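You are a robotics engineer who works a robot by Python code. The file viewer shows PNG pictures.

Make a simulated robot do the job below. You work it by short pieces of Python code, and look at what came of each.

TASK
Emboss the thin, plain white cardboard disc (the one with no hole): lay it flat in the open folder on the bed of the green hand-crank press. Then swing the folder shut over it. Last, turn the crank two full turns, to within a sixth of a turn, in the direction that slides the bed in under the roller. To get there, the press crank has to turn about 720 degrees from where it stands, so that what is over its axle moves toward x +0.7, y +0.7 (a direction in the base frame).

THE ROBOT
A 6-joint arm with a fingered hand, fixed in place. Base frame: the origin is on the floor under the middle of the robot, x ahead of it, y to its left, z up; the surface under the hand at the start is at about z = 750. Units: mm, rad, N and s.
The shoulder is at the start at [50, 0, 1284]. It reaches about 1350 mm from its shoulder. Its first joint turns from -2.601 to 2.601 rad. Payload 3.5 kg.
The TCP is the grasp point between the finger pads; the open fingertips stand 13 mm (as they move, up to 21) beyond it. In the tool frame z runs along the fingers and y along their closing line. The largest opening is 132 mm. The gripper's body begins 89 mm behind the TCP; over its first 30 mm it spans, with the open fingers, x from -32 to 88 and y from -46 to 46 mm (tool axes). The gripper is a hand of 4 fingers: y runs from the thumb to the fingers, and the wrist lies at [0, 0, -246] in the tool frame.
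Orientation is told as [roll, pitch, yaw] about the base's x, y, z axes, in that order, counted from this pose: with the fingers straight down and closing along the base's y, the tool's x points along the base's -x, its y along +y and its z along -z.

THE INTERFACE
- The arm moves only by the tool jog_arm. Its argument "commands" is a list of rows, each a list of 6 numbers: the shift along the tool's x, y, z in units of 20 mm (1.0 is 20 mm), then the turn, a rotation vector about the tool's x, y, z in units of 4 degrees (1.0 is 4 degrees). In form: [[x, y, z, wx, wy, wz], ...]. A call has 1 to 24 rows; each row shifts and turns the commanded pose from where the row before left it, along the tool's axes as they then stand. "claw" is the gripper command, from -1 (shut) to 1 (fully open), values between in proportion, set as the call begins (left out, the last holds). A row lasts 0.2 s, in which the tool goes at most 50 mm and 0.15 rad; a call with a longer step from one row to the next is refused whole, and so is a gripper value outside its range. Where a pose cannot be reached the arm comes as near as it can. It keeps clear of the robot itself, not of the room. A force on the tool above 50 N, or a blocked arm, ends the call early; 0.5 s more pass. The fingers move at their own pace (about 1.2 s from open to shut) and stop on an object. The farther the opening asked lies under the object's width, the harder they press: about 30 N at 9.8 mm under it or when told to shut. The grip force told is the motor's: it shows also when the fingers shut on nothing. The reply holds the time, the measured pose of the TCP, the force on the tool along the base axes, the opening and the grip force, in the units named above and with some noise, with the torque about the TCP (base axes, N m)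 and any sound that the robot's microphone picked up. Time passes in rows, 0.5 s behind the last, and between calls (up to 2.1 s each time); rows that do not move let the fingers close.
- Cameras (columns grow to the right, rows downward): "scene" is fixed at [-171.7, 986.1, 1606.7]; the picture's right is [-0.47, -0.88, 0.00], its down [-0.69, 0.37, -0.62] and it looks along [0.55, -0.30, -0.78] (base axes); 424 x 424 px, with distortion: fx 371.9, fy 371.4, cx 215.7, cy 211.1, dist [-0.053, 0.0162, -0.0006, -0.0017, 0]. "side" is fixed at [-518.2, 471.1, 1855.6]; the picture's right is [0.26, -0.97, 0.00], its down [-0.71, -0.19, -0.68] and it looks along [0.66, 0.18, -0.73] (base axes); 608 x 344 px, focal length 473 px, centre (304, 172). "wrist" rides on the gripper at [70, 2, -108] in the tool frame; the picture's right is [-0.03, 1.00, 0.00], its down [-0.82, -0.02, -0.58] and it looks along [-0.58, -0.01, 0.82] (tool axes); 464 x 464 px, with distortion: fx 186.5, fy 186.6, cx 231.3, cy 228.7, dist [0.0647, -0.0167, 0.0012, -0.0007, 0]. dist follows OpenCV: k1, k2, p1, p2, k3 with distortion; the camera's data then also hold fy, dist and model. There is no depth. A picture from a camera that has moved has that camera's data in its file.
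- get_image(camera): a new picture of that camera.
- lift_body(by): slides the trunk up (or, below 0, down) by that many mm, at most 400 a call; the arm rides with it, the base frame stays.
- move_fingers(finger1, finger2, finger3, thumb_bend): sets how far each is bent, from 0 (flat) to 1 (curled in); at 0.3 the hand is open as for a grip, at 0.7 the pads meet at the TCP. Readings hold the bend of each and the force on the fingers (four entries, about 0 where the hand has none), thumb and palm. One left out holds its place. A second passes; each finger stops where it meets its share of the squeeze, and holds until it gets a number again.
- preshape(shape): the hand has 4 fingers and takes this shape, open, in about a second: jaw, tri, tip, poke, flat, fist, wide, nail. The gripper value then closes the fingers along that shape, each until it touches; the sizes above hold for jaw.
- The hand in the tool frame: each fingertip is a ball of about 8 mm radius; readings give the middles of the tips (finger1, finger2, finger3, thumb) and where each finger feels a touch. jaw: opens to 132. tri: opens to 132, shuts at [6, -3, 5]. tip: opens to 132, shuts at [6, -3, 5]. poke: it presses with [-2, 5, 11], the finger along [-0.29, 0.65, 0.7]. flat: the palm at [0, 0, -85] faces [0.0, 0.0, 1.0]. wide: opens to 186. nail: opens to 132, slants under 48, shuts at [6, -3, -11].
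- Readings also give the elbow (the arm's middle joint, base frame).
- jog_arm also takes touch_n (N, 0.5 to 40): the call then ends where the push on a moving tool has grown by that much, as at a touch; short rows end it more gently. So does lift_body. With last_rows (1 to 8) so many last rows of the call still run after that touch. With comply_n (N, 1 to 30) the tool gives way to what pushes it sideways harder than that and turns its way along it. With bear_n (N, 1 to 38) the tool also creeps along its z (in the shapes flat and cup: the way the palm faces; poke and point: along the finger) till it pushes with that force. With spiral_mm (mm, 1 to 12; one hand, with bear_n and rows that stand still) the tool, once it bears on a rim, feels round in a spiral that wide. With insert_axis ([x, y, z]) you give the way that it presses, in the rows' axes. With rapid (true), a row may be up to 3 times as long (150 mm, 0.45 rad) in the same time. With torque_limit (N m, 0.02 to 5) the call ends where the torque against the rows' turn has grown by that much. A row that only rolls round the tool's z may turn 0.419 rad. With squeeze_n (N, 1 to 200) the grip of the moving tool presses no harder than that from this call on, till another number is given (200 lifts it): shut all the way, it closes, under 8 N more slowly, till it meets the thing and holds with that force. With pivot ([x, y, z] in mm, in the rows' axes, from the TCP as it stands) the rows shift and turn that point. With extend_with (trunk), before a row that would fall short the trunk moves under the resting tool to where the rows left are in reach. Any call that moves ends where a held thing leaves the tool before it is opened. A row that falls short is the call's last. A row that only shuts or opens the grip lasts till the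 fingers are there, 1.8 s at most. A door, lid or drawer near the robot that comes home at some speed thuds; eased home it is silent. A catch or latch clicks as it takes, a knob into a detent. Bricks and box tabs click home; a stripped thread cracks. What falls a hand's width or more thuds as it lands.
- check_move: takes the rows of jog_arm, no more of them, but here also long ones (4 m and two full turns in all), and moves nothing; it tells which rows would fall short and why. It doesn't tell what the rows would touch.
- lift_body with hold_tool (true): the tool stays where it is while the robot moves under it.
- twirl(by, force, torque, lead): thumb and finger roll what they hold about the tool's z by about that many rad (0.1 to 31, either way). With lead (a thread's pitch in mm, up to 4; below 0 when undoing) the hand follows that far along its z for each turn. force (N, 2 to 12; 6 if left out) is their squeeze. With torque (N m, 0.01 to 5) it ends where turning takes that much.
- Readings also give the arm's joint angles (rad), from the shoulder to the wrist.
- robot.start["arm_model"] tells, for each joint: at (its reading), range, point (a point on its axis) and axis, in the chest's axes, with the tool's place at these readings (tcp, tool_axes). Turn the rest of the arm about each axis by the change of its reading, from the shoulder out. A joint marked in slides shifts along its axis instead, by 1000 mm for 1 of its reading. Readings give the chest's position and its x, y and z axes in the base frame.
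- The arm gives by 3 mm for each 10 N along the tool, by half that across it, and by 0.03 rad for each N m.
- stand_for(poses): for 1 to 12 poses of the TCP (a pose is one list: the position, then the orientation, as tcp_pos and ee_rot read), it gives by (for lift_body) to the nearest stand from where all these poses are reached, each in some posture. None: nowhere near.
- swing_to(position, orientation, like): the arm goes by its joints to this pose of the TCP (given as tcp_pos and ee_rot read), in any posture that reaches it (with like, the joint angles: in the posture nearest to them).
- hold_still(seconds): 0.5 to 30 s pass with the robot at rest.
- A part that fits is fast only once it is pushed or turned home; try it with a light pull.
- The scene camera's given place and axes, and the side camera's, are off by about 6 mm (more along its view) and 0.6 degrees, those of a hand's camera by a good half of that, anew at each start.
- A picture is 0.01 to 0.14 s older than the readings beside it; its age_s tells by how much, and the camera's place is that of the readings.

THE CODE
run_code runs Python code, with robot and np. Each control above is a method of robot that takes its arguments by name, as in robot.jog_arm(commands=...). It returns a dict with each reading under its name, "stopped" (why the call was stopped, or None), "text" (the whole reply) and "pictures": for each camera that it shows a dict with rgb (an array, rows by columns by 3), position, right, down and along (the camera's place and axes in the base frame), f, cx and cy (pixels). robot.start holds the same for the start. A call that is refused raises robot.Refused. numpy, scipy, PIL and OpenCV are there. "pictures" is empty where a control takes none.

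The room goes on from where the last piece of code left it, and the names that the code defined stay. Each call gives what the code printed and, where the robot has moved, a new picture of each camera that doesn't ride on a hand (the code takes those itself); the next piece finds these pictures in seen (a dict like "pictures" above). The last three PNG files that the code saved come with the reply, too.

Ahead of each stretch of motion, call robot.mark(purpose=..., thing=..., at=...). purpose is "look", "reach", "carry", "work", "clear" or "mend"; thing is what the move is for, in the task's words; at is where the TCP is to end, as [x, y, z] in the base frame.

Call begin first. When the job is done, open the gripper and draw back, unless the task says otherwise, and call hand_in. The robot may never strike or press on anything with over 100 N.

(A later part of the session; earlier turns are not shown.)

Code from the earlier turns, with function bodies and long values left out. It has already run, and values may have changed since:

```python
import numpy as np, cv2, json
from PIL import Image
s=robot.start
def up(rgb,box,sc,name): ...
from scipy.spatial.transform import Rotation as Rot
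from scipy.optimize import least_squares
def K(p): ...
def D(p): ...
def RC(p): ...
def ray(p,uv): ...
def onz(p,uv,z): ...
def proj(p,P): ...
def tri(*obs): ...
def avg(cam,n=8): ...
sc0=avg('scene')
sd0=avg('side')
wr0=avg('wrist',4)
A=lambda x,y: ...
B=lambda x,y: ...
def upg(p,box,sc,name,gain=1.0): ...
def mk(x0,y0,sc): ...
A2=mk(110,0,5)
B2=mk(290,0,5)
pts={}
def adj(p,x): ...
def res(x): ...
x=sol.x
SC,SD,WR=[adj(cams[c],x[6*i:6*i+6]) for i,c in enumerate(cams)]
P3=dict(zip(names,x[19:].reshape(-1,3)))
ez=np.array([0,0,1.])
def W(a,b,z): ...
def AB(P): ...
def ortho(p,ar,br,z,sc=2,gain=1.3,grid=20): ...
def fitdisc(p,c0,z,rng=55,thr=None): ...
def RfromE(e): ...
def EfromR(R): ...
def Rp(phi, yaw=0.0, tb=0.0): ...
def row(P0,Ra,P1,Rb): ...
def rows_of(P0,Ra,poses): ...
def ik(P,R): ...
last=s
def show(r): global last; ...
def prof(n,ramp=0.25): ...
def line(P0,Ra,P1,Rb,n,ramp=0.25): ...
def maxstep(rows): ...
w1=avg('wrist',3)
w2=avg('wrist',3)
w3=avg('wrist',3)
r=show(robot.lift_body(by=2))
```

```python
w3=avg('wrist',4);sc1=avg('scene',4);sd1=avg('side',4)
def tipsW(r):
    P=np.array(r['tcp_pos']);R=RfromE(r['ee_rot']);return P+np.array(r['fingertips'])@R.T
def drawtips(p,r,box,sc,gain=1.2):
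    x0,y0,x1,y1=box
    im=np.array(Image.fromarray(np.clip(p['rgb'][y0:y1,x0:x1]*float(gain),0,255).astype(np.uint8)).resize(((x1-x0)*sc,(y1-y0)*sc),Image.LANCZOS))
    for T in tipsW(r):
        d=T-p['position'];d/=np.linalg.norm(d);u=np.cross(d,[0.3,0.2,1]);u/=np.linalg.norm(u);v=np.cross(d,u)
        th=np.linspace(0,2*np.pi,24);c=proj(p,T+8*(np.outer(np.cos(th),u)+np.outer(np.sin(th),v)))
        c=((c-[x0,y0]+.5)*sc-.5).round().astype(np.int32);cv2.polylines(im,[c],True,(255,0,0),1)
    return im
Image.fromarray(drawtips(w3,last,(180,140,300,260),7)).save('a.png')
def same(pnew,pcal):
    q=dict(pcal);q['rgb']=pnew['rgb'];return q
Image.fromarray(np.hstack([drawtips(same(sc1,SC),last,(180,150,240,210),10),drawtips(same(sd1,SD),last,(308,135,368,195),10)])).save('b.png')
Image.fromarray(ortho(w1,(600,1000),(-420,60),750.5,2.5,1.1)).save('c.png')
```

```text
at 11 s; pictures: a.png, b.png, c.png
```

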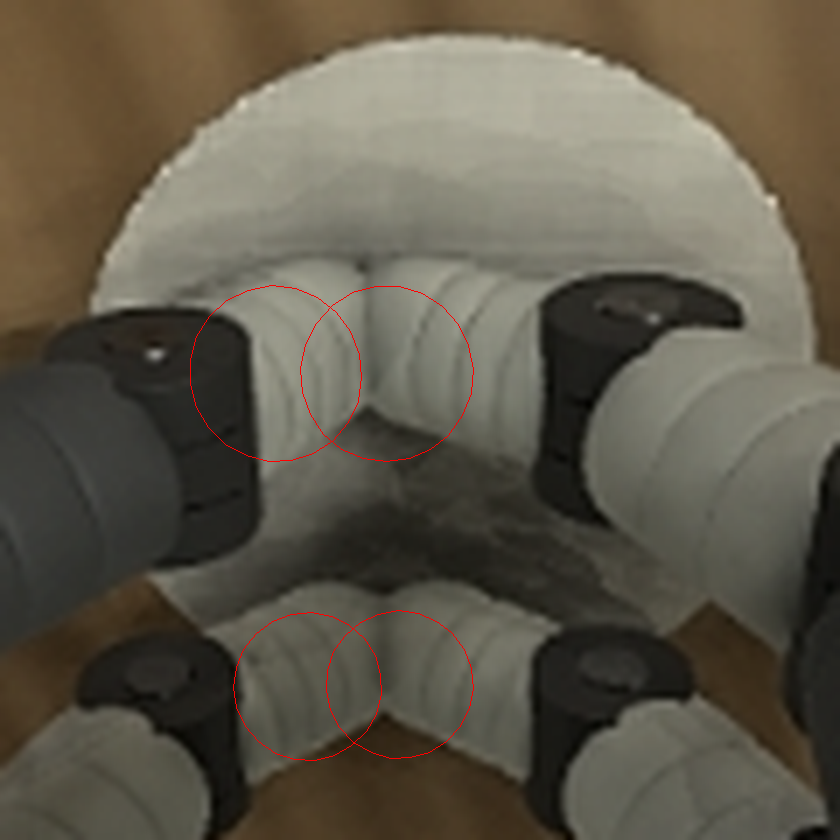

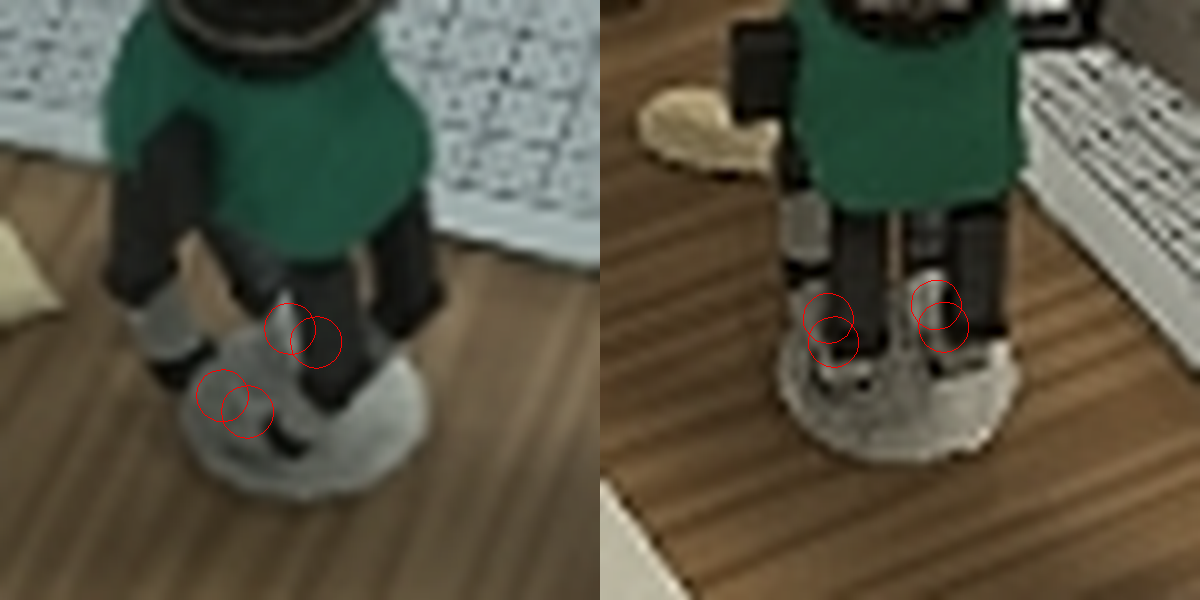

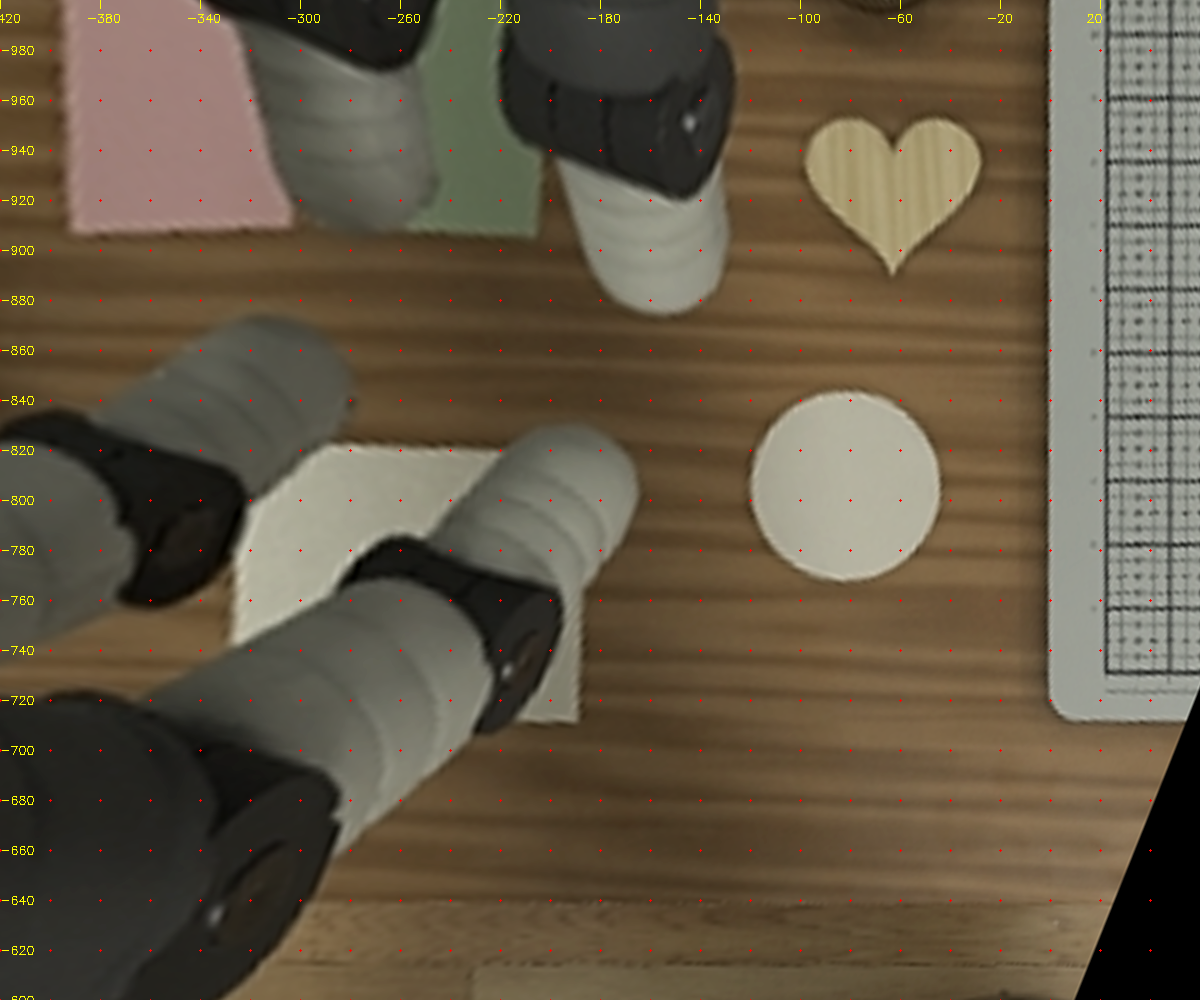

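```python
def orth(p):
    U,S_,Vt=np.linalg.svd(RC(p));return U@Vt
def adjw(p,x):
    q=dict(p);M=orth(p)
    q['position']=np.array(p['position'])+M.T@x[:3]
    q['right'],q['down'],q['along']=Rot.from_rotvec(np.radians(x[3:])).as_matrix().T@M;return q
def o2uv(p,xo,yo,ar1,br0,sc,z): return tuple(proj(p,W(ar1-yo/sc,br0+xo/sc,z))[0])
o1=lambda x_,y_:o2uv(w1,x_,y_,1000,-420,2.5,750.5)
pts['disc'][1]['w1']=tuple(proj(w1,W(805.71,-81.74,751))[0])
pts['hearttip'][1]['w1']=o1(893,276);pts['heartnotch'][1]['w1']=o1(894,149)
pts['white2'][1]['w1']=o1(578,723);pts['green2'][1]['w1']=o1(538,237)
pts['pink3']=(0.3,{'w1':o1(70,236),'sd':B(627,395)})
pts['grid'][1]['w1']=(179.5/2-.25,264/2-.25)
pts['grid2']=(2,{'w1':o1(1106,673),'sc':A2(657,861),'sd':B2(436,868)})
o2=lambda x_,y_:o2uv(w2,x_,y_,900,-300,3,751)
pts['white1'][1]['w2']=o2(349,242);pts['white2'][1]['w2']=o2(337,560)
pts['hearttip'][1]['w2']=(284/2-.25,405/2-.25)
pts['hend'][1].pop('x',None)
del pts['grid'][1]['w1']
cams={'sc':sc0,'sd':sd0,'wr':wr0,'w1':w1,'w2':w2}
# nominal wrist camera in the tool frame
Pt=np.array(last['tcp_pos']);Rt=RfromE(last['ee_rot'])
wt=dict(wr0);P_,R_=np.array(s['tcp_pos']),RfromE(s['ee_rot'])
wt['position']=R_.T@(wr0['position']-P_);wt['right'],wt['down'],wt['along']=orth(wr0)@R_
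print(wt['position'],RC(wt), Rt.T@(w3['position']-Pt),orth(w3)@Rt)
T7=mk(180,140,7)
tipobs=[((18,0,5.2),T7(369,341)),((-18,0.3,5.0),T7(386,655))]
names=list(pts)
X0=np.array([tri(*[(cams[c],uv) for c,uv in pts[n][1].items()])[0] for n in names])
wn=[c for c in cams if c[0]=='w']
def camset(x):
    cc={'sc':adj(sc0,x[0:6]),'sd':adj(sd0,x[6:12])}
    for i,c in enumerate(wn): cc[c]=adj(adjw(cams[c],x[12:18]),x[19+6*i:25+6*i])
    return cc
def res(x):
    n0=19+6*len(wn);cc=camset(x)
    r=list(x[:18]/np.array([6,6,6,.6,.6,.6]*2+[3,3,3,.35,.35,.35]))+[(x[18]-750.3)/1]
    r+=list(x[19:n0]/np.array([.6,.6,.6,.12,.12,.12]*len(wn)))
    q=adjw(wt,x[12:18])
    for P,uv in tipobs: r+=list((proj(q,P)[0]-uv)/0.6)
    for n,P in zip(names,x[n0:].reshape(-1,3)):
        dz,ob=pts[n]
        if dz is not None:r.append((P[2]-x[18]-dz)/0.7)
        for c,uv in ob.items(): r+=list((proj(cc[c],P)[0]-uv)/(0.4 if dz is not None else 0.8))
    return np.array(r)
def solve():
    global x,SC,SD,XW,P3,names,wn
    names=list(pts);wn=[c for c in cams if c[0]=='w']
    X0=np.array([tri(*[(cams[c],uv) for c,uv in pts[n][1].items()])[0] for n in names])
    sol=least_squares(res,np.r_[np.zeros(18),750,np.zeros(6*len(wn)),X0.ravel()],loss='soft_l1');x=sol.x
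    print(x[:18].reshape(3,6),x[18],x[19:19+6*len(wn)].reshape(-1,6),np.sqrt(np.mean(res(x)**2)))
    cc=camset(x);SC,SD=cc['sc'],cc['sd'];XW=x[12:18].copy()
    P3=dict(zip(names,x[19+6*len(wn):].reshape(-1,3)))
solve()
for n in names: print(n,AB(P3[n]))
def wrist(n=3): return adjw(avg('wrist',n),XW)
w3c=adjw(w3,XW)
Image.fromarray(drawtips(w3c,last,(180,140,300,260),6)).save('a.png')
Image.fromarray(np.vstack([ortho(SC,(610,680),(-400,0),750.3,3,1.3,10),ortho(SD,(610,680),(-400,0),750.3,3,1.3,10),ortho(adjw(w1,XW),(610,680),(-400,0),750.3,3,1.3,10),ortho(adjw(w2,XW),(610,680),(-400,0),750.3,3,1.3,10),ortho(w3c,(610,680),(-400,0),750.3,3,1.3,10)])).save('b.png')
```

```text
[  70.41    2.66 -107.8 ] [[-0.02  1.    0.  ]
 [-0.82 -0.02 -0.58]
 [-0.58 -0.01  0.82]] [  69.14    3.72 -106.88] [[-0.02  1.   -0.  ]
 [-0.82 -0.02 -0.58]
 [-0.58 -0.01  0.82]]
[[-1.67  2.26  6.22 -0.07  0.08 -0.3 ]
 [10.52  5.57  0.34 -0.2   0.22 -0.22]
 [-2.47  3.71  1.09 -0.07  0.12 -0.09]] 750.1861548274007 [[ 0.05  0.05  0.09  0.08  0.01 -0.03]
 [ 0.13  0.28 -0.08  0.08 -0.06  0.02]
 [-0.23 -0.47 -0.01 -0.04  0.02  0.05]] 0.5416165479043024
white1 [ 821.93 -188.6   750.26]
white2 [ 714.71 -192.05  750.62]
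white3 [ 718.71 -330.5   750.31]
white4 [ 825.15 -328.21  750.54]
green1 [1032.51 -204.69  750.56]
green2 [ 910.04 -210.1   750.26]
green4 [1037.44 -291.83  750.43]
blue1 [1213.12 -251.03  750.55]
blue2 [1111.42 -243.58  750.54]
blue3 [1101.73 -380.15  750.39]
blue4 [1205.27 -388.23  750.43]
disc [809.83 -85.3  751.46]
pink4 [1034.45 -401.38  750.51]
pink1 [1037.29 -314.11  750.54]
hearttip [893.71 -66.38 751.93]
heartnotch [945.3  -66.03 751.85]
br1 [768.3  248.7  752.99]
br2 [865.45 238.29 752.89]
br3 [880.   363.36 752.68]
wc1 [903.13 188.23 753.22]
wc2 [1007.4   178.71  753.01]
wc3 [1020.57  315.92  752.63]
wc4 [914.77 326.61 752.78]
tape [808.55 360.97 770.62]
rul1 [657.23 328.37 751.5 ]
rul2 [688.77 329.93 751.22]
rul3 [658.65 529.67 751.64]
label [1134.27  372.02  750.91]
grid [1066.63   18.37  752.6 ]
fold_nearR [ 657.3  -491.3   780.73]
fold_nearL [ 656.85 -605.66  780.35]
hingeL [ 811.7  -603.91  778.65]
hingeR [ 809.65 -493.07  783.09]
lidtopL [ 786.61 -606.26  937.36]
lidtopR [ 786.34 -491.95  936.02]
bedL [ 635.02 -611.15  776.31]
bedR [ 635.9  -486.75  775.24]
crankpin [ 856.11 -436.09  908.81]
hend [ 858.83 -383.18  902.65]
hub [ 857.23 -438.51  845.82]
trayL [ 611.39 -621.88  768.09]
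trayR [ 611.84 -474.08  766.14]
farR [1099.78 -479.51  779.49]
farL [1098.83 -623.32  781.03]
pink3 [ 909.21 -396.71  750.57]
grid2 [735.9   19.19 752.46]
at 11 s; pictures: a.png, b.png
```

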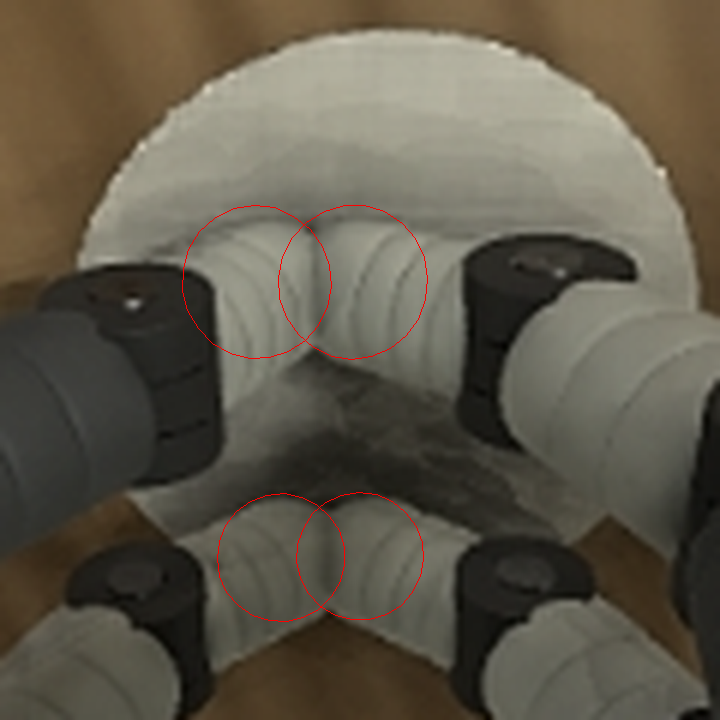

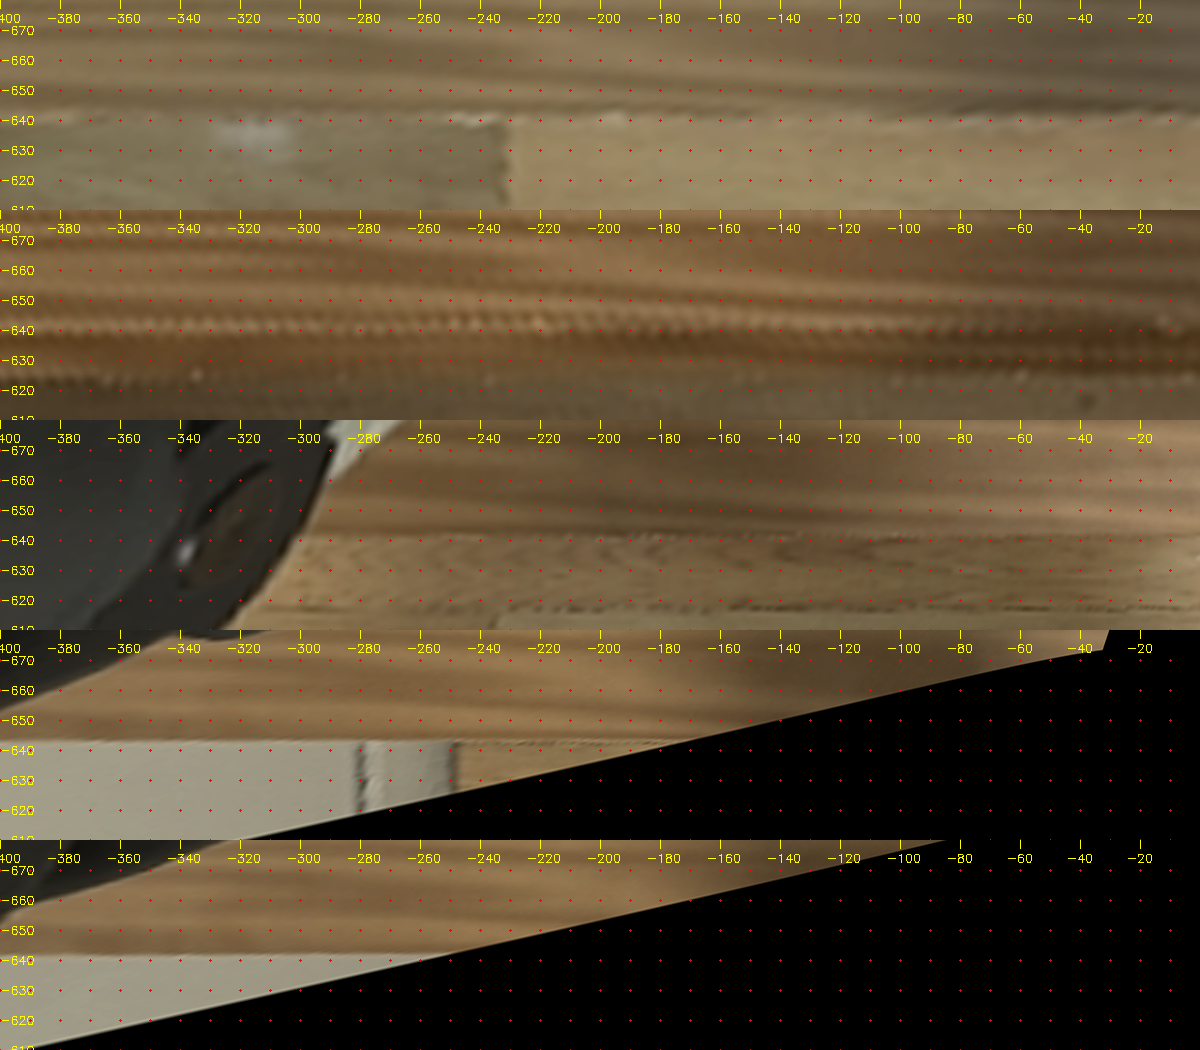

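```python
from scipy.interpolate import CubicSpline
def spline(wp,n,ramp=0.2,scale=None):
    wp=np.array(wp,float);sc_=np.ones(wp.shape[1]) if scale is None else np.array(scale,float)
    t=np.r_[0,np.cumsum(np.linalg.norm(np.diff(wp,axis=0)*sc_,axis=1))]
    cs=CubicSpline(t,wp,bc_type='natural');tt=np.linspace(0,t[-1],600);q=cs(tt)
    L=np.r_[0,np.cumsum(np.linalg.norm(np.diff(q,axis=0)*sc_,axis=1))]
    return cs(np.interp(prof(n,ramp)*L[-1],L,tt))
Pc=W(818.4,-85.6,765.9);Rc=Rp(90,-20)
off=Rc.T@(Pc-W(809.8,-85.3,765.9))
path=spline([(809.8,-85.3,-20),(735,-104,-14),(682,-148,-9),(660,-215,-4),(656,-270,-1.5),(655,-312,0)],24)
poses=[(W(a,b,765.9)+Rp(90,yw)@off,Rp(90,yw)) for a,b,yw in path]
print(min(np.hypot(a-714.7,b+192) for a,b,_ in path)-37.6, path[:,0].min())
rows=rows_of(Pc,Rc,poses);print(maxstep(rows),robot.check_move(commands=rows)['text'])
robot.mark(purpose='work',thing='white cardboard disc',at=[float(v) for v in poses[-1][0]])
r=show(robot.jog_arm(commands=rows));Pc,Rc=poses[-1];print(AB(Pc))
w4=wrist();upg(w4,(0,0,464,464),2,'a.png',1.1)
Image.fromarray(ortho(w4,(590,730),(-390,-250),751.2,6,1.2,10)).save('b.png')
```

```text
11.31091858936179 655.0
(np.float64(16.58481523585125), np.float64(0.022137558614145087)) every row is in reach
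fingertips at the last pose, as now bent (base frame): [[255.0, 676.0, 760.0], [228.0, 700.0, 760.0], [236.0, 707.0, 760.0], [262.0, 683.0, 760.0]]
stop None | t 16.5 abz [ 661.71 -315.23  766.5 ] phi 89.9 x_ab [-0.  1.  0.] H 1012.8 F(abz) [0.14 0.57 0.1 ] op 0.0 11.9 chest 1012.4 J [-1.297, 0.0, 0.11, 0.127, -0.002, -1.569, -2.628]
[ 662.98 -315.22  765.9 ]
at 17 s; pictures: scene, side, a.png, b.png
```

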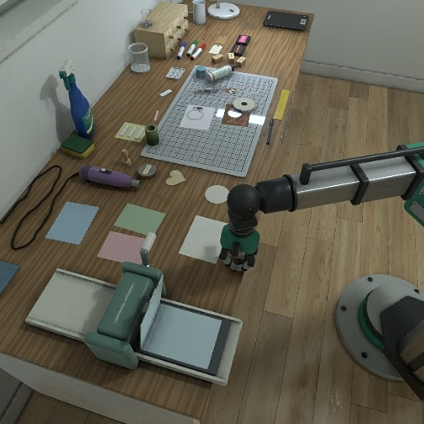

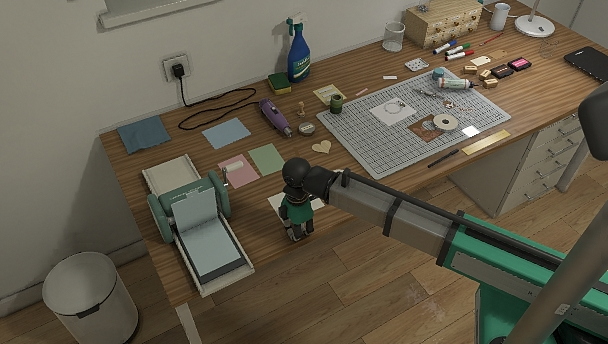

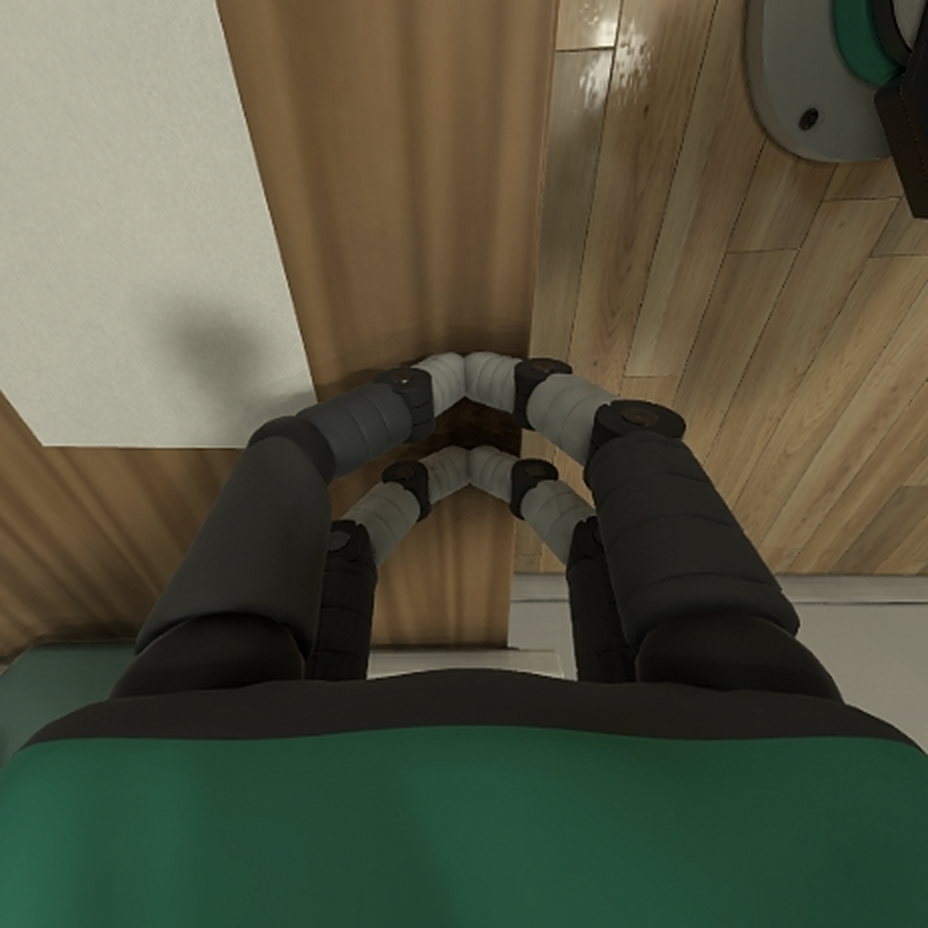

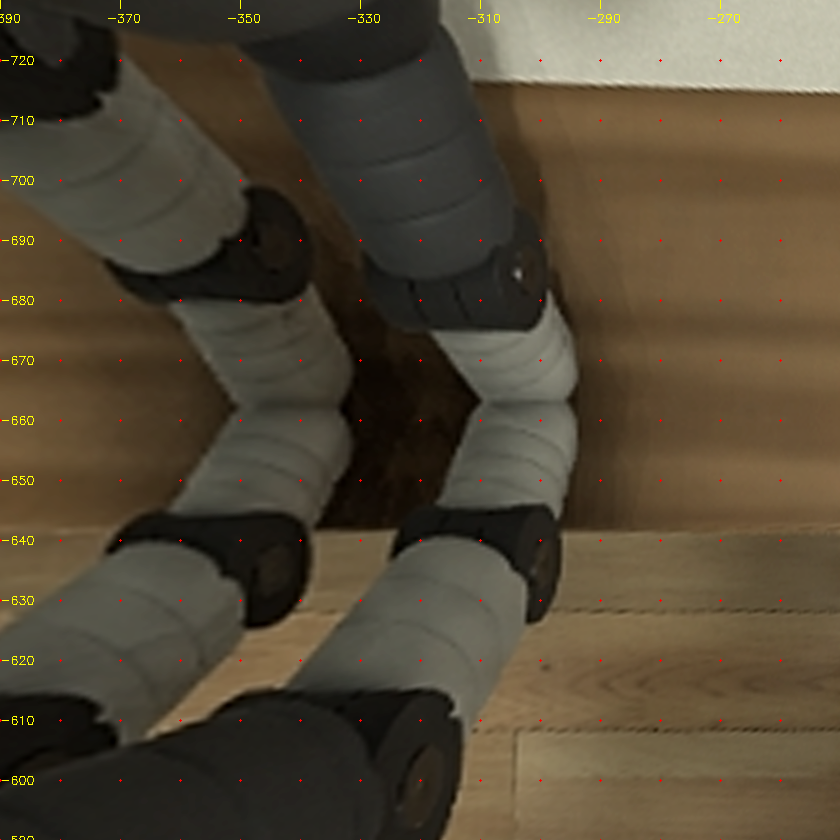

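```python
d1=fitdisc(same(avg('scene',4),SC),(788,-90),751.5,50);print(d1)
Rs=Rp(90,-14)
Pd=W(d1[0]+11,d1[1]-2,0)
robot.mark(purpose='mend',thing='white cardboard disc',at=[float(Pd[0]),float(Pd[1]),765.0])
r=show(robot.lift_body(by=8))
Pc=Pc+8*ez;Pd[2]=Pc[2]
poses=line(Pc,Rc,Pd,Rs,9,0.35);rows=rows_of(Pc,Rc,poses);print(maxstep(rows))
r=show(robot.jog_arm(commands=rows));Pc,Rc=poses[-1];print(AB(Pc))
r=show(robot.lift_body(by=-9.3))
r=show(robot.hold_still(seconds=0.8))
w5=wrist();Image.fromarray(ortho(w5,(720,860),(-160,-20),751.5,6,1.2,10)).save('b.png')
```

```text
[786.11 -93.18  73.21  76.85  81.  ]
stop None | t 17.2 abz [ 661.36 -315.44  774.2 ] phi 89.9 x_ab [-0.  1. -0.] H 1020.5 F(abz) [-0.28 -0.57 -0.4 ] op 0.0 11.5 chest 1020.7 J [-1.297, 0.0, 0.11, 0.127, -0.002, -1.569, -2.628]
(np.float64(43.99772903150971), np.float64(0.0417176260232792))
stop None | t 19.4 abz [795.64 -94.47 774.8 ] phi 90.2 x_ab [-0.24  0.97  0.  ] H 1021.1 F(abz) [-0.42  0.14 -0.1 ] op 0.0 12.1 chest 1020.5 J [-0.955, 0.0, 0.138, 0.154, 0.0, -1.574, -2.724]
[797.11 -95.18 773.9 ]
stop None | t 20.0 abz [795.71 -95.53 766.3 ] phi 90.0 x_ab [-0.24  0.97 -0.  ] H 1012.6 F(abz) [ 0.42  0.85 13.3 ] op 0.0 12.0 chest 1010.7 J [-0.955, 0.0, 0.138, 0.154, 0.002, -1.571, -2.724]
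stop None | t 20.8 abz [795.71 -95.53 766.3 ] phi 90.0 x_ab [-0.24  0.97 -0.  ] H 1012.6 F(abz) [ 0.99 -0.28 12.2 ] op 0.0 12.0 chest 1010.9 J [-0.955, 0.0, 0.138, 0.154, 0.002, -1.571, -2.726]
at 21 s; pictures: scene, side, b.png
```

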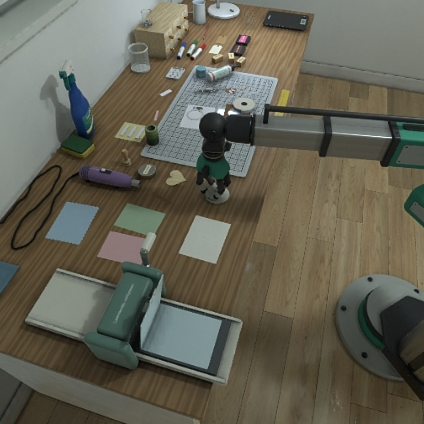

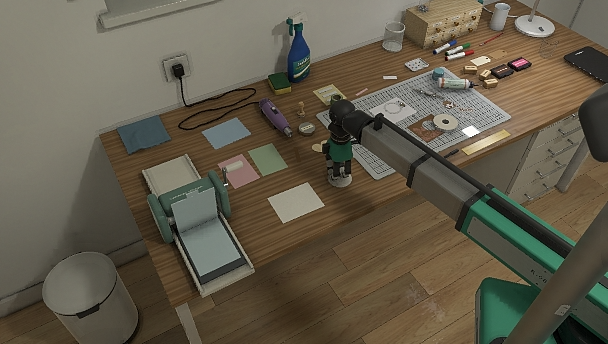

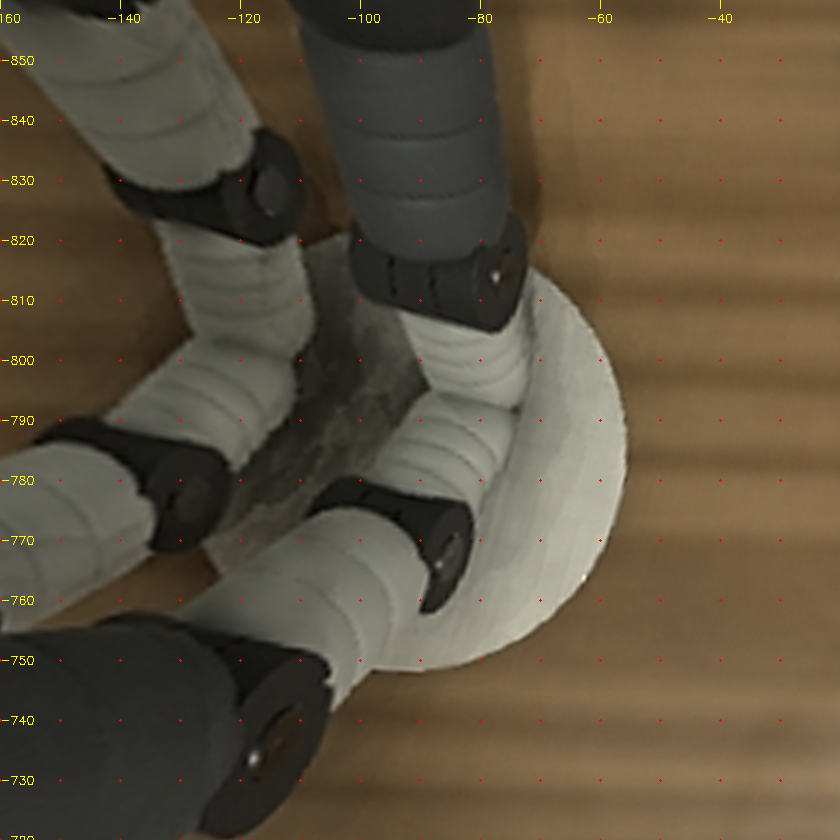

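```python
Pc=W(795.7,-95.3,766.0);Rc=Rp(90,-14)
off=Rc.T@(Pc-W(785.6,-93.0,766.0));print(off)
path=spline([(785.6,-93,-14),(735,-112,-11),(684,-148,-8)],11,0.3)
poses=[(W(a,b,766.0)+Rp(90,yw)@off,Rp(90,yw)) for a,b,yw in path]
rows=rows_of(Pc,Rc,poses);print(maxstep(rows))
robot.mark(purpose='work',thing='white cardboard disc',at=[float(v) for v in W(658,-322,766)])
r=show(robot.jog_arm(commands=rows));Pc,Rc=poses[-1];print(AB(Pc))
w6=wrist()
Image.fromarray(ortho(w6,(620,760),(-220,-80),751.5,6,1.2,10)).save('b.png')
```

```text
[-4.68 -9.24  0.  ]
(np.float64(15.204500161715895), np.float64(0.014681475223162287))
stop None | t 23.2 abz [ 694.45 -150.26  764.4 ] phi 90.1 x_ab [-0.14  0.99  0.  ] H 1010.7 F(abz) [-0.57  0.57 -0.3 ] op 0.0 12.0 chest 1010.3 J [-1.061, 0.0, 0.094, 0.11, -0.003, -1.573, -2.724]
[ 693.8  -151.34  766.  ]
at 23 s; pictures: scene, side, b.png
```

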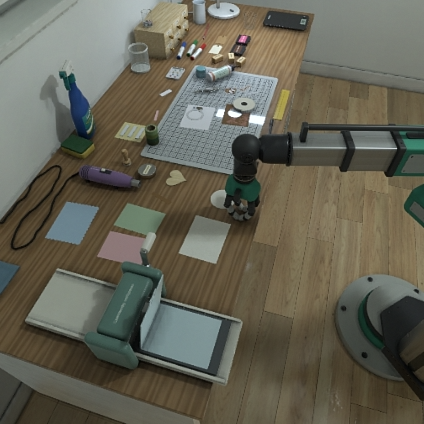

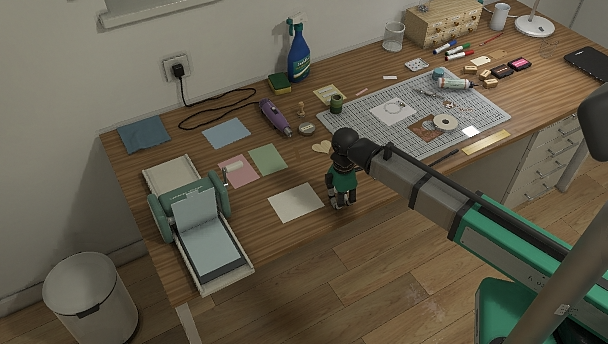

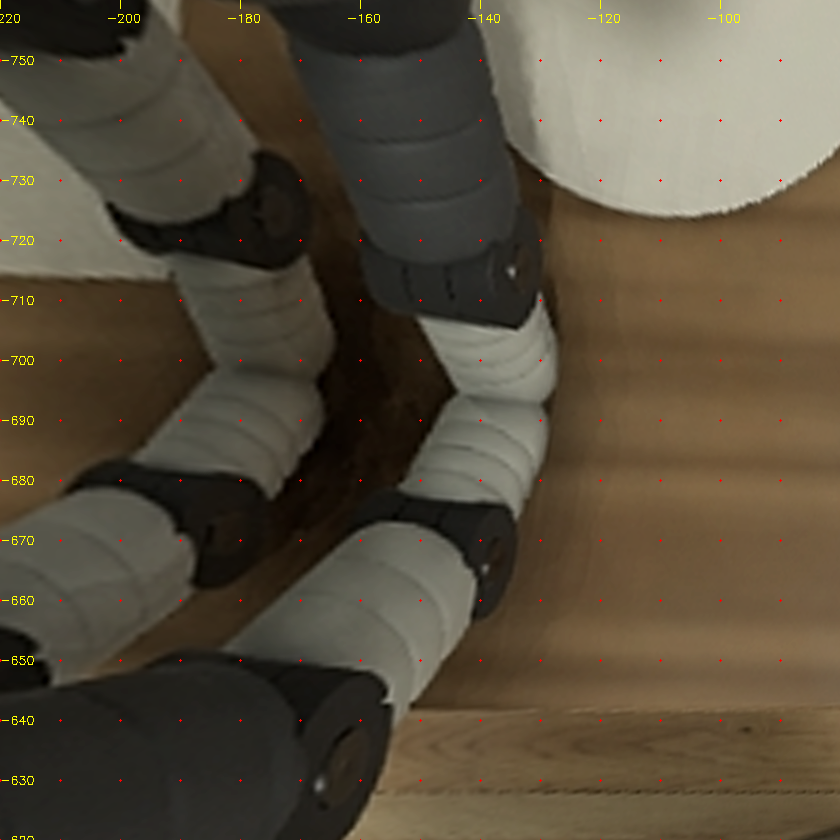

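```python
def fitrim(p,c0,z,R_=37.6,show_=None,win=5):
    # robust circle fit to bright->dark rim steps, partial occlusion allowed
    sc_=4;rng=55
    im=ortho(p,(c0[0]-rng,c0[0]+rng),(c0[1]-rng,c0[1]+rng),z,sc_,1.0,0);g=cv2.GaussianBlur(im[...,2].astype(np.float32),(0,0),1.5)
    c=np.array(c0,float)
    for it,wn_ in enumerate([win,3,2]):
        Q=[]
        for th in np.linspace(0,2*np.pi,180,endpoint=False):
            rr=np.arange(R_-wn_,R_+wn_,0.1);aa=c[0]+rr*np.cos(th);bb=c[1]+rr*np.sin(th)
            v=cv2.remap(g,((bb-c0[1]+rng)*sc_).astype(np.float32)[None],((c0[0]+rng-aa)*sc_).astype(np.float32)[None],cv2.INTER_LINEAR)[0]
            d=-np.gradient(v);i=d.argmax()
            if v[:5].mean()>95 and v[:5].mean()-v[-5:].mean()>35 and v[-5:].mean()>12 and 2<i<len(rr)-3: Q.append((aa[i],bb[i]))
        Q=np.array(Q)
        c=least_squares(lambda u:np.linalg.norm(Q-u,axis=1)-R_,c,loss='cauchy',f_scale=0.3).x
    e=np.linalg.norm(Q-c,axis=1)-R_
    if show_:
        cv2.circle(im,(int((c[1]-c0[1]+rng)*sc_),int((c0[0]+rng-c[0])*sc_)),int(R_*sc_),(255,0,0),1);Image.fromarray(im).resize((880,880)).save(show_)
    return c,len(Q),int((abs(e)<.6).sum())
c,n1,n2=fitrim(w6,(761.6,-107.5),752);print(c,n1,n2)
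Rs=Rp(90,-22);Pd=W(c[0],c[1],0)
robot.mark(purpose='mend',thing='white cardboard disc',at=[float(Pd[0]),float(Pd[1]),772.0])
r=show(robot.lift_body(by=16))
Pc=W(694.0,-150.8,r['tcp_pos'][2]);Pd[2]=Pc[2]
poses=line(Pc,Rc,Pd,Rs,6,0.4);rows=rows_of(Pc,Rc,poses);print(maxstep(rows))
r=show(robot.jog_arm(commands=rows,claw=0.1));Pc,Rc=poses[-1];print(AB(Pc),r['fingertips'],r['bend'])
w7=wrist();upg(w7,(100,80,364,344),3,'a.png',1.1);print(fitrim(w7,c,752,show_='b.png'));print([AB(t) for t in tipsW(r)])
```

```text
[ 761.08 -107.65] 142 142
stop None | t 24.0 abz [ 694.31 -150.54  779.8 ] phi 90.1 x_ab [-0.14  0.99  0.  ] H 1026.1 F(abz) [ 0.21  0.21 -0.1 ] op 0.0 12.1 chest 1026.0 J [-1.061, 0.0, 0.094, 0.11, -0.003, -1.573, -2.726]
(np.float64(21.7528706591649), np.float64(0.06663984416705648))
stop None | t 25.6 abz [ 762.47 -107.41  780.1 ] phi 90.3 x_ab [-0.38  0.93  0.  ] H 1026.4 F(abz) [ 0.57 -0.28  0.2 ] op 72.4 0.2 chest 1025.9 J [-0.977, 0.0, 0.122, 0.14, 0.002, -1.576, -2.559]
[ 761.08 -107.65  779.8 ] [[18.2, 43.9, 5.0], [-17.9, 44.5, 4.7], [-17.3, -44.2, 5.2], [17.5, -43.7, 5.8]] [0.48, 0.48, 0.48, 0.48]
(array([ 763.91, -107.06]), 111, 111)
[array([ 714.92, -107.23,  775.36]), array([ 728.07, -140.86,  775.59]), array([ 809.9 , -106.64,  774.64]), array([796.23, -74.64, 774.12])]
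at 26 s; pictures: scene, side, a.png, b.png
```

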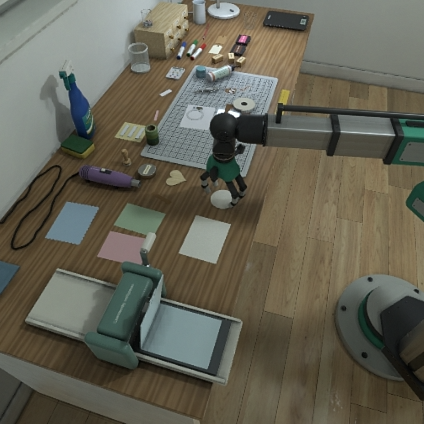

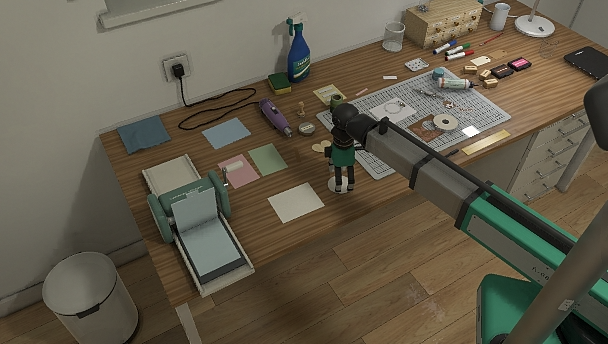

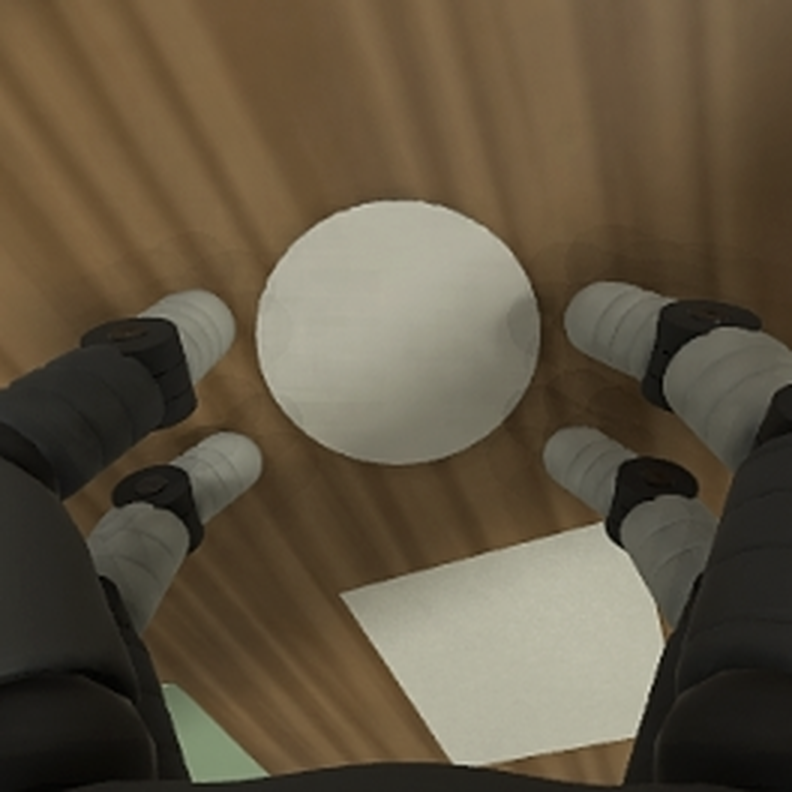

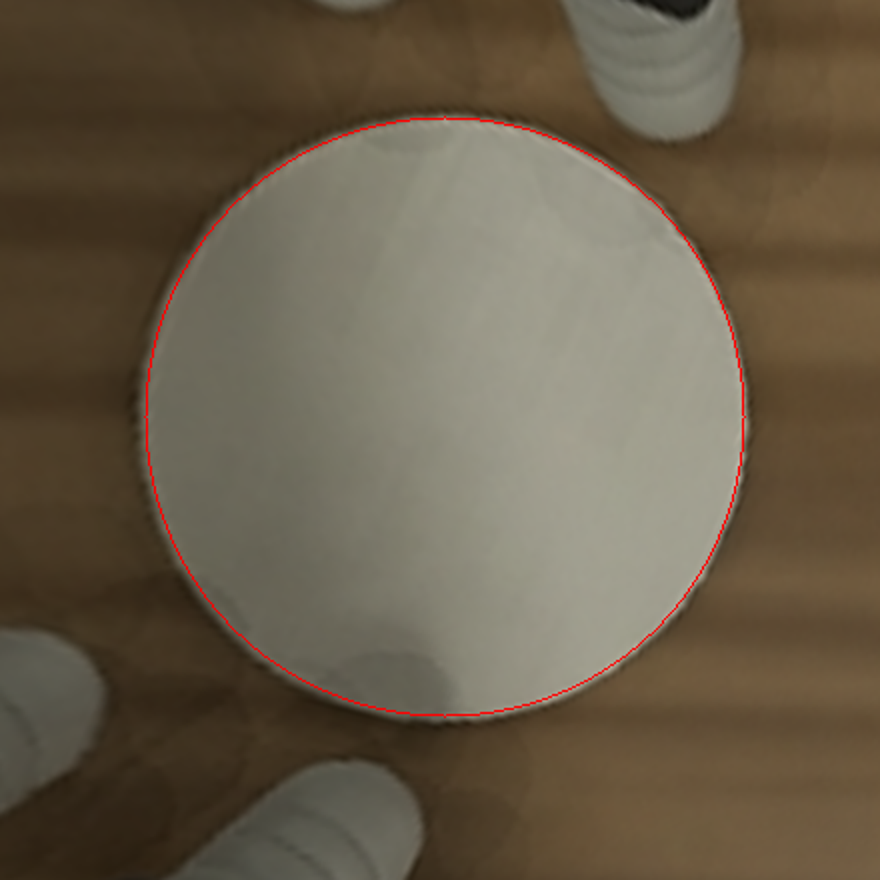

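```python
r=show(robot.lift_body(by=-20,touch_n=2));print(r['finger forces'],r['fingertips'])
w8=wrist();upg(w8,(100,80,364,344),3,'a.png',1.1);print(fitrim(w8,(763,-107),752))
```

```text
stop the force on the tool changed by as much as was asked; the commanded pose is now the measured one | t 27.4 abz [ 762.83 -106.35  764.5 ] phi 90.1 x_ab [-0.38  0.93  0.  ] H 1010.8 F(abz) [-0.49 -0.35  3.7 ] op 73.1 0.0 chest 1010.4 J [-0.979, 0.0, 0.122, 0.138, 0.002, -1.573, -2.56]
[0.0, 0.8, 2.7, 0.0, 0.0, 0.1] [[18.2, 43.9, 5.0], [-18.8, 45.3, 4.9], [-17.3, -44.2, 5.2], [17.5, -43.7, 5.8]]
(array([ 762.47, -106.96]), 98, 98)
at 27 s; pictures: scene, side, a.png
```

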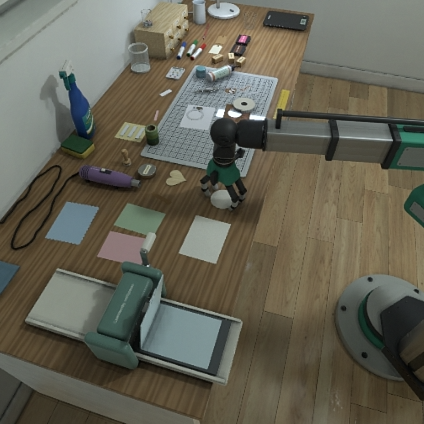

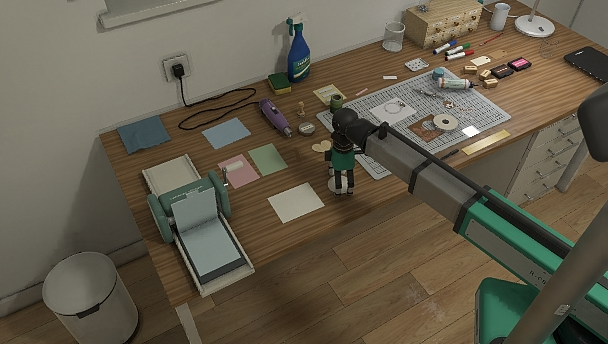

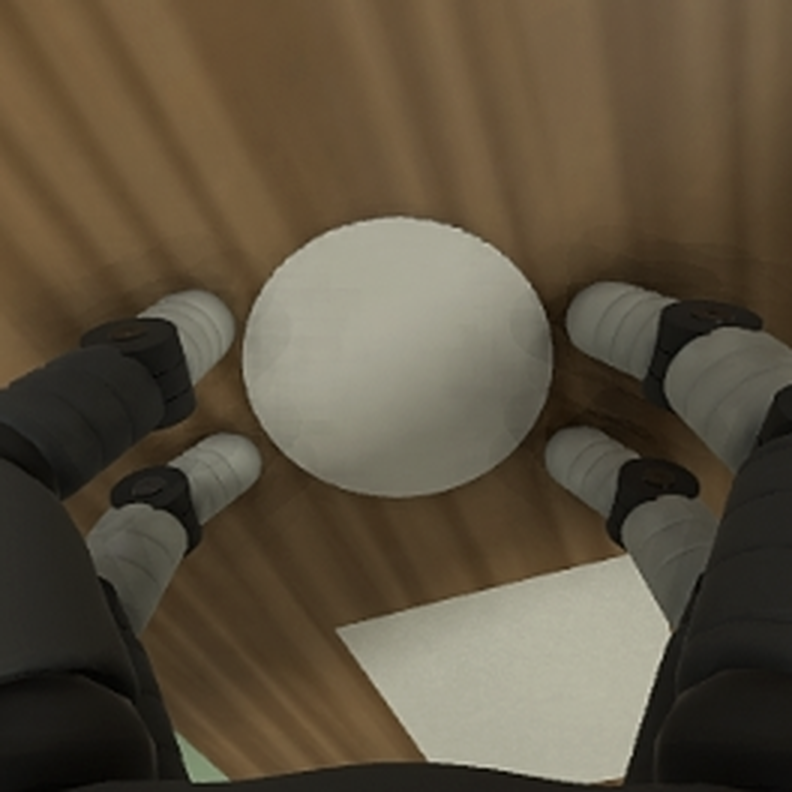

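```python
Pc=W(762.5,-107,764.4);Rc=Rp(90,-22)
path=spline([(762.5,-107,-22),(725,-123,-27),(692,-145,-42)],8,0.3,[1,1,0])
poses=[(W(a,b,764.4),Rp(90,yw)) for a,b,yw in path]
rows=rows_of(Pc,Rc,poses);print(maxstep(rows))
robot.mark(purpose='work',thing='white cardboard disc',at=[float(v) for v in W(648,-326,764.4)])
r=show(robot.jog_arm(commands=rows));Pc,Rc=poses[-1];print(AB(Pc),r['finger forces'],r['fingertips'])
w9=wrist();upg(w9,(100,80,364,344),3,'a.png',1.1)
try: print(fitrim(w9,(696,-141),752))
except Exception as e: print(e)
```

```text
(np.float64(14.204635765499807), np.float64(0.09814229458759989))
stop None | t 29.4 abz [ 692.19 -145.03  764.5 ] phi 90.1 x_ab [-0.67  0.74  0.  ] H 1010.8 F(abz) [1.7  1.84 8.6 ] op 71.7 0.0 chest 1010.6 J [-1.052, 0.0, 0.093, 0.108, -0.002, -1.574, -2.142]
[ 692.  -145.   764.4] [0.0, 4.5, 3.3, 0.0, 0.1, 0.1] [[18.2, 43.9, 5.0], [-17.7, 42.8, 4.9], [-18.7, -43.1, 4.4], [17.5, -43.7, 5.8]]
(array([ 696.93, -138.42]), 57, 57)
at 29 s; pictures: scene, side, a.png
```

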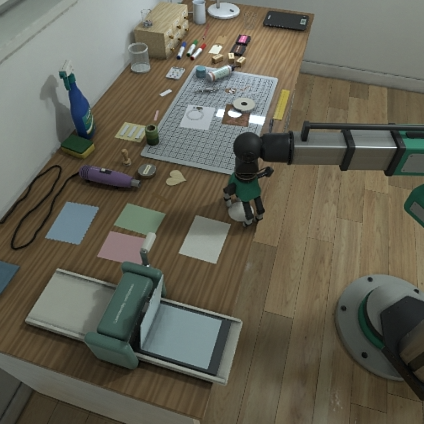

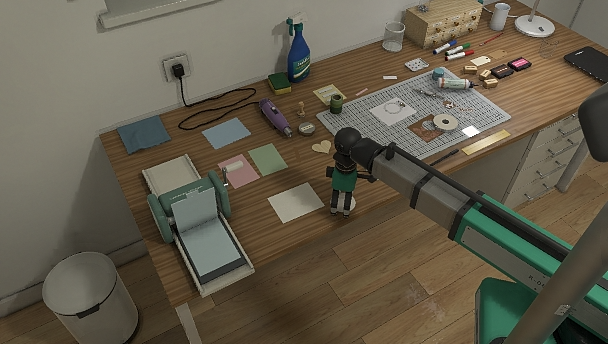

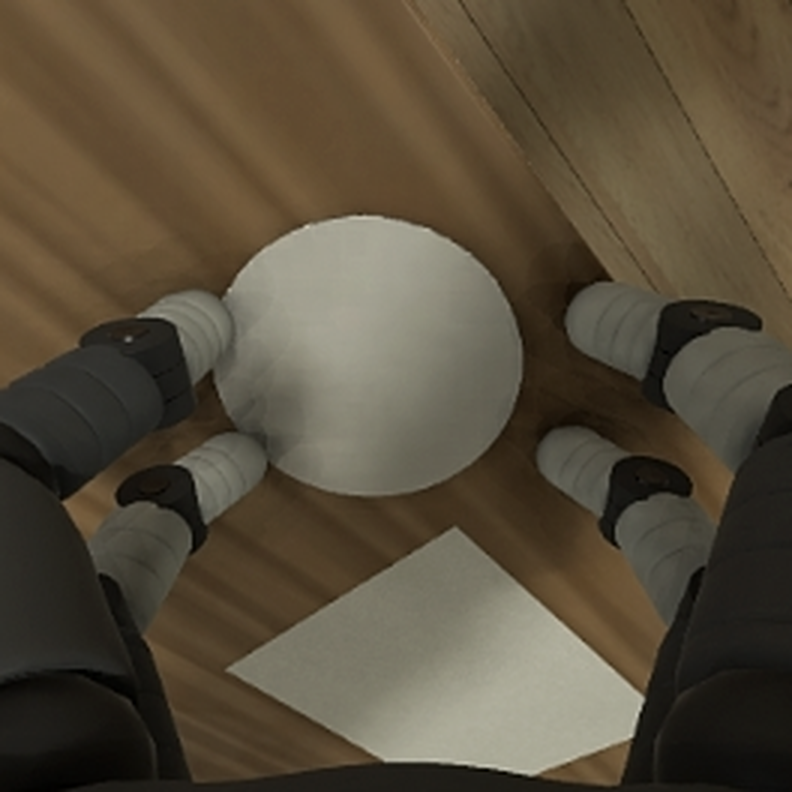

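```python
WT=adjw(wt,XW)
def attach(img,P,R):
    q=dict(img);q['position']=P+R@WT['position'];q['right'],q['down'],q['along']=RC(WT)@R.T;return q
def reldisc(img,P,R,guess,z=751.5):
    c,n1,n2=fitrim(attach(img,P,R),guess,z);return c,R.T@(W(c[0],c[1],P[2])-P),n2
print(reldisc(w9,Pc,Rc,(697,-138.4)),reldisc(w8,W(762.5,-107,764.4),Rp(90,-22),(762.5,-107)))
dy=7.0
c0=AB(Pc-Rc[:,1]*dy)
path=spline([(c0[0],c0[1],-42),(681,-164,-64),(672.5,-200,-82),(670.5,-245,-89),(670.5,-280,-88)],13,0.25,[1,1,0])
poses=[(W(a,b,764.4)+Rp(90,yw)[:,1]*dy,Rp(90,yw)) for a,b,yw in path]
print(path.round(1).tolist(),min(np.hypot(a-714.7,b+192) for a,b,_ in path)-37.6)
rows=rows_of(Pc,Rc,poses);print(maxstep(rows))
```

```text
(array([ 696.99, -138.95]), array([ 1.16, -7.76,  0.  ]), 57) (array([ 762.77, -106.1 ]), array([ 0.73, -0.59,  0.  ]), 98)
[[695.8, -142.1, -43.9], [691.5, -147.5, -49.4], [684.9, -156.9, -58.3], [678.4, -170.3, -68.4], [674.6, -184.8, -76.2], [672.5, -199.6, -81.9], [671.4, -214.5, -85.7], [670.8, -229.4, -88.0], [670.5, -244.4, -89.0], [670.4, -259.3, -88.9], [670.5, -270.8, -88.5], [670.5, -277.7, -88.1], [670.5, -280.0, -88.0]] 3.1727765412641347
(np.float64(15.009055950824731), np.float64(0.1768089615863528))
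at 29 s; pictures: none, as the robot has not moved
```

```python
path=spline([(c0[0],c0[1],-42),(679.5,-163,-62),(671,-200,-81),(669.5,-245,-89),(670,-280,-88)],17,0.25,[1,1,0.5])
poses=[(W(a,b,764.4)+Rp(90,yw)[:,1]*dy,Rp(90,yw)) for a,b,yw in path]
print(min(np.hypot(a-714.7,b+192) for a,b,_ in path)-37.6)
rows=rows_of(Pc,Rc,poses);print(maxstep(rows))
r=show(robot.jog_arm(commands=rows));Pc,Rc=poses[-1];print(AB(Pc),r['finger forces'],r['fingertips'])
w10=wrist();upg(w10,(100,80,364,344),3,'a.png',1.1)
try: print(reldisc(w10,Pc,Rc,(670,-279)))
except Exception as e: print(e)
Image.fromarray(ortho(attach(w10,Pc,Rc),(600,740),(-350,-210),750.5,6,1.2,10)).save('b.png')
```

```text
4.980054912117353
(np.float64(11.769287739478038), np.float64(0.12833925226300788))
stop None | t 33.4 abz [ 670.27 -288.99  765.4 ] phi 90.3 x_ab [-1.    0.03  0.  ] H 1011.7 F(abz) [-0.71 -0.57  0.6 ] op 72.9 0.2 chest 1012.5 J [-1.255, 0.0, 0.108, 0.124, 0.003, -1.574, -1.131]
[ 669.76 -287.    764.4 ] [0.1, 0.0, 0.0, 0.1, 0.1, 0.0] [[18.2, 43.9, 5.0], [-18.7, 44.1, 5.2], [-17.8, -43.4, 5.8], [17.5, -43.7, 5.8]]
(array([ 669.49, -277.4 ]), array([ 0.6 , -9.58,  0.  ]), 10)
at 33 s; pictures: scene, side, a.png, b.png
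```

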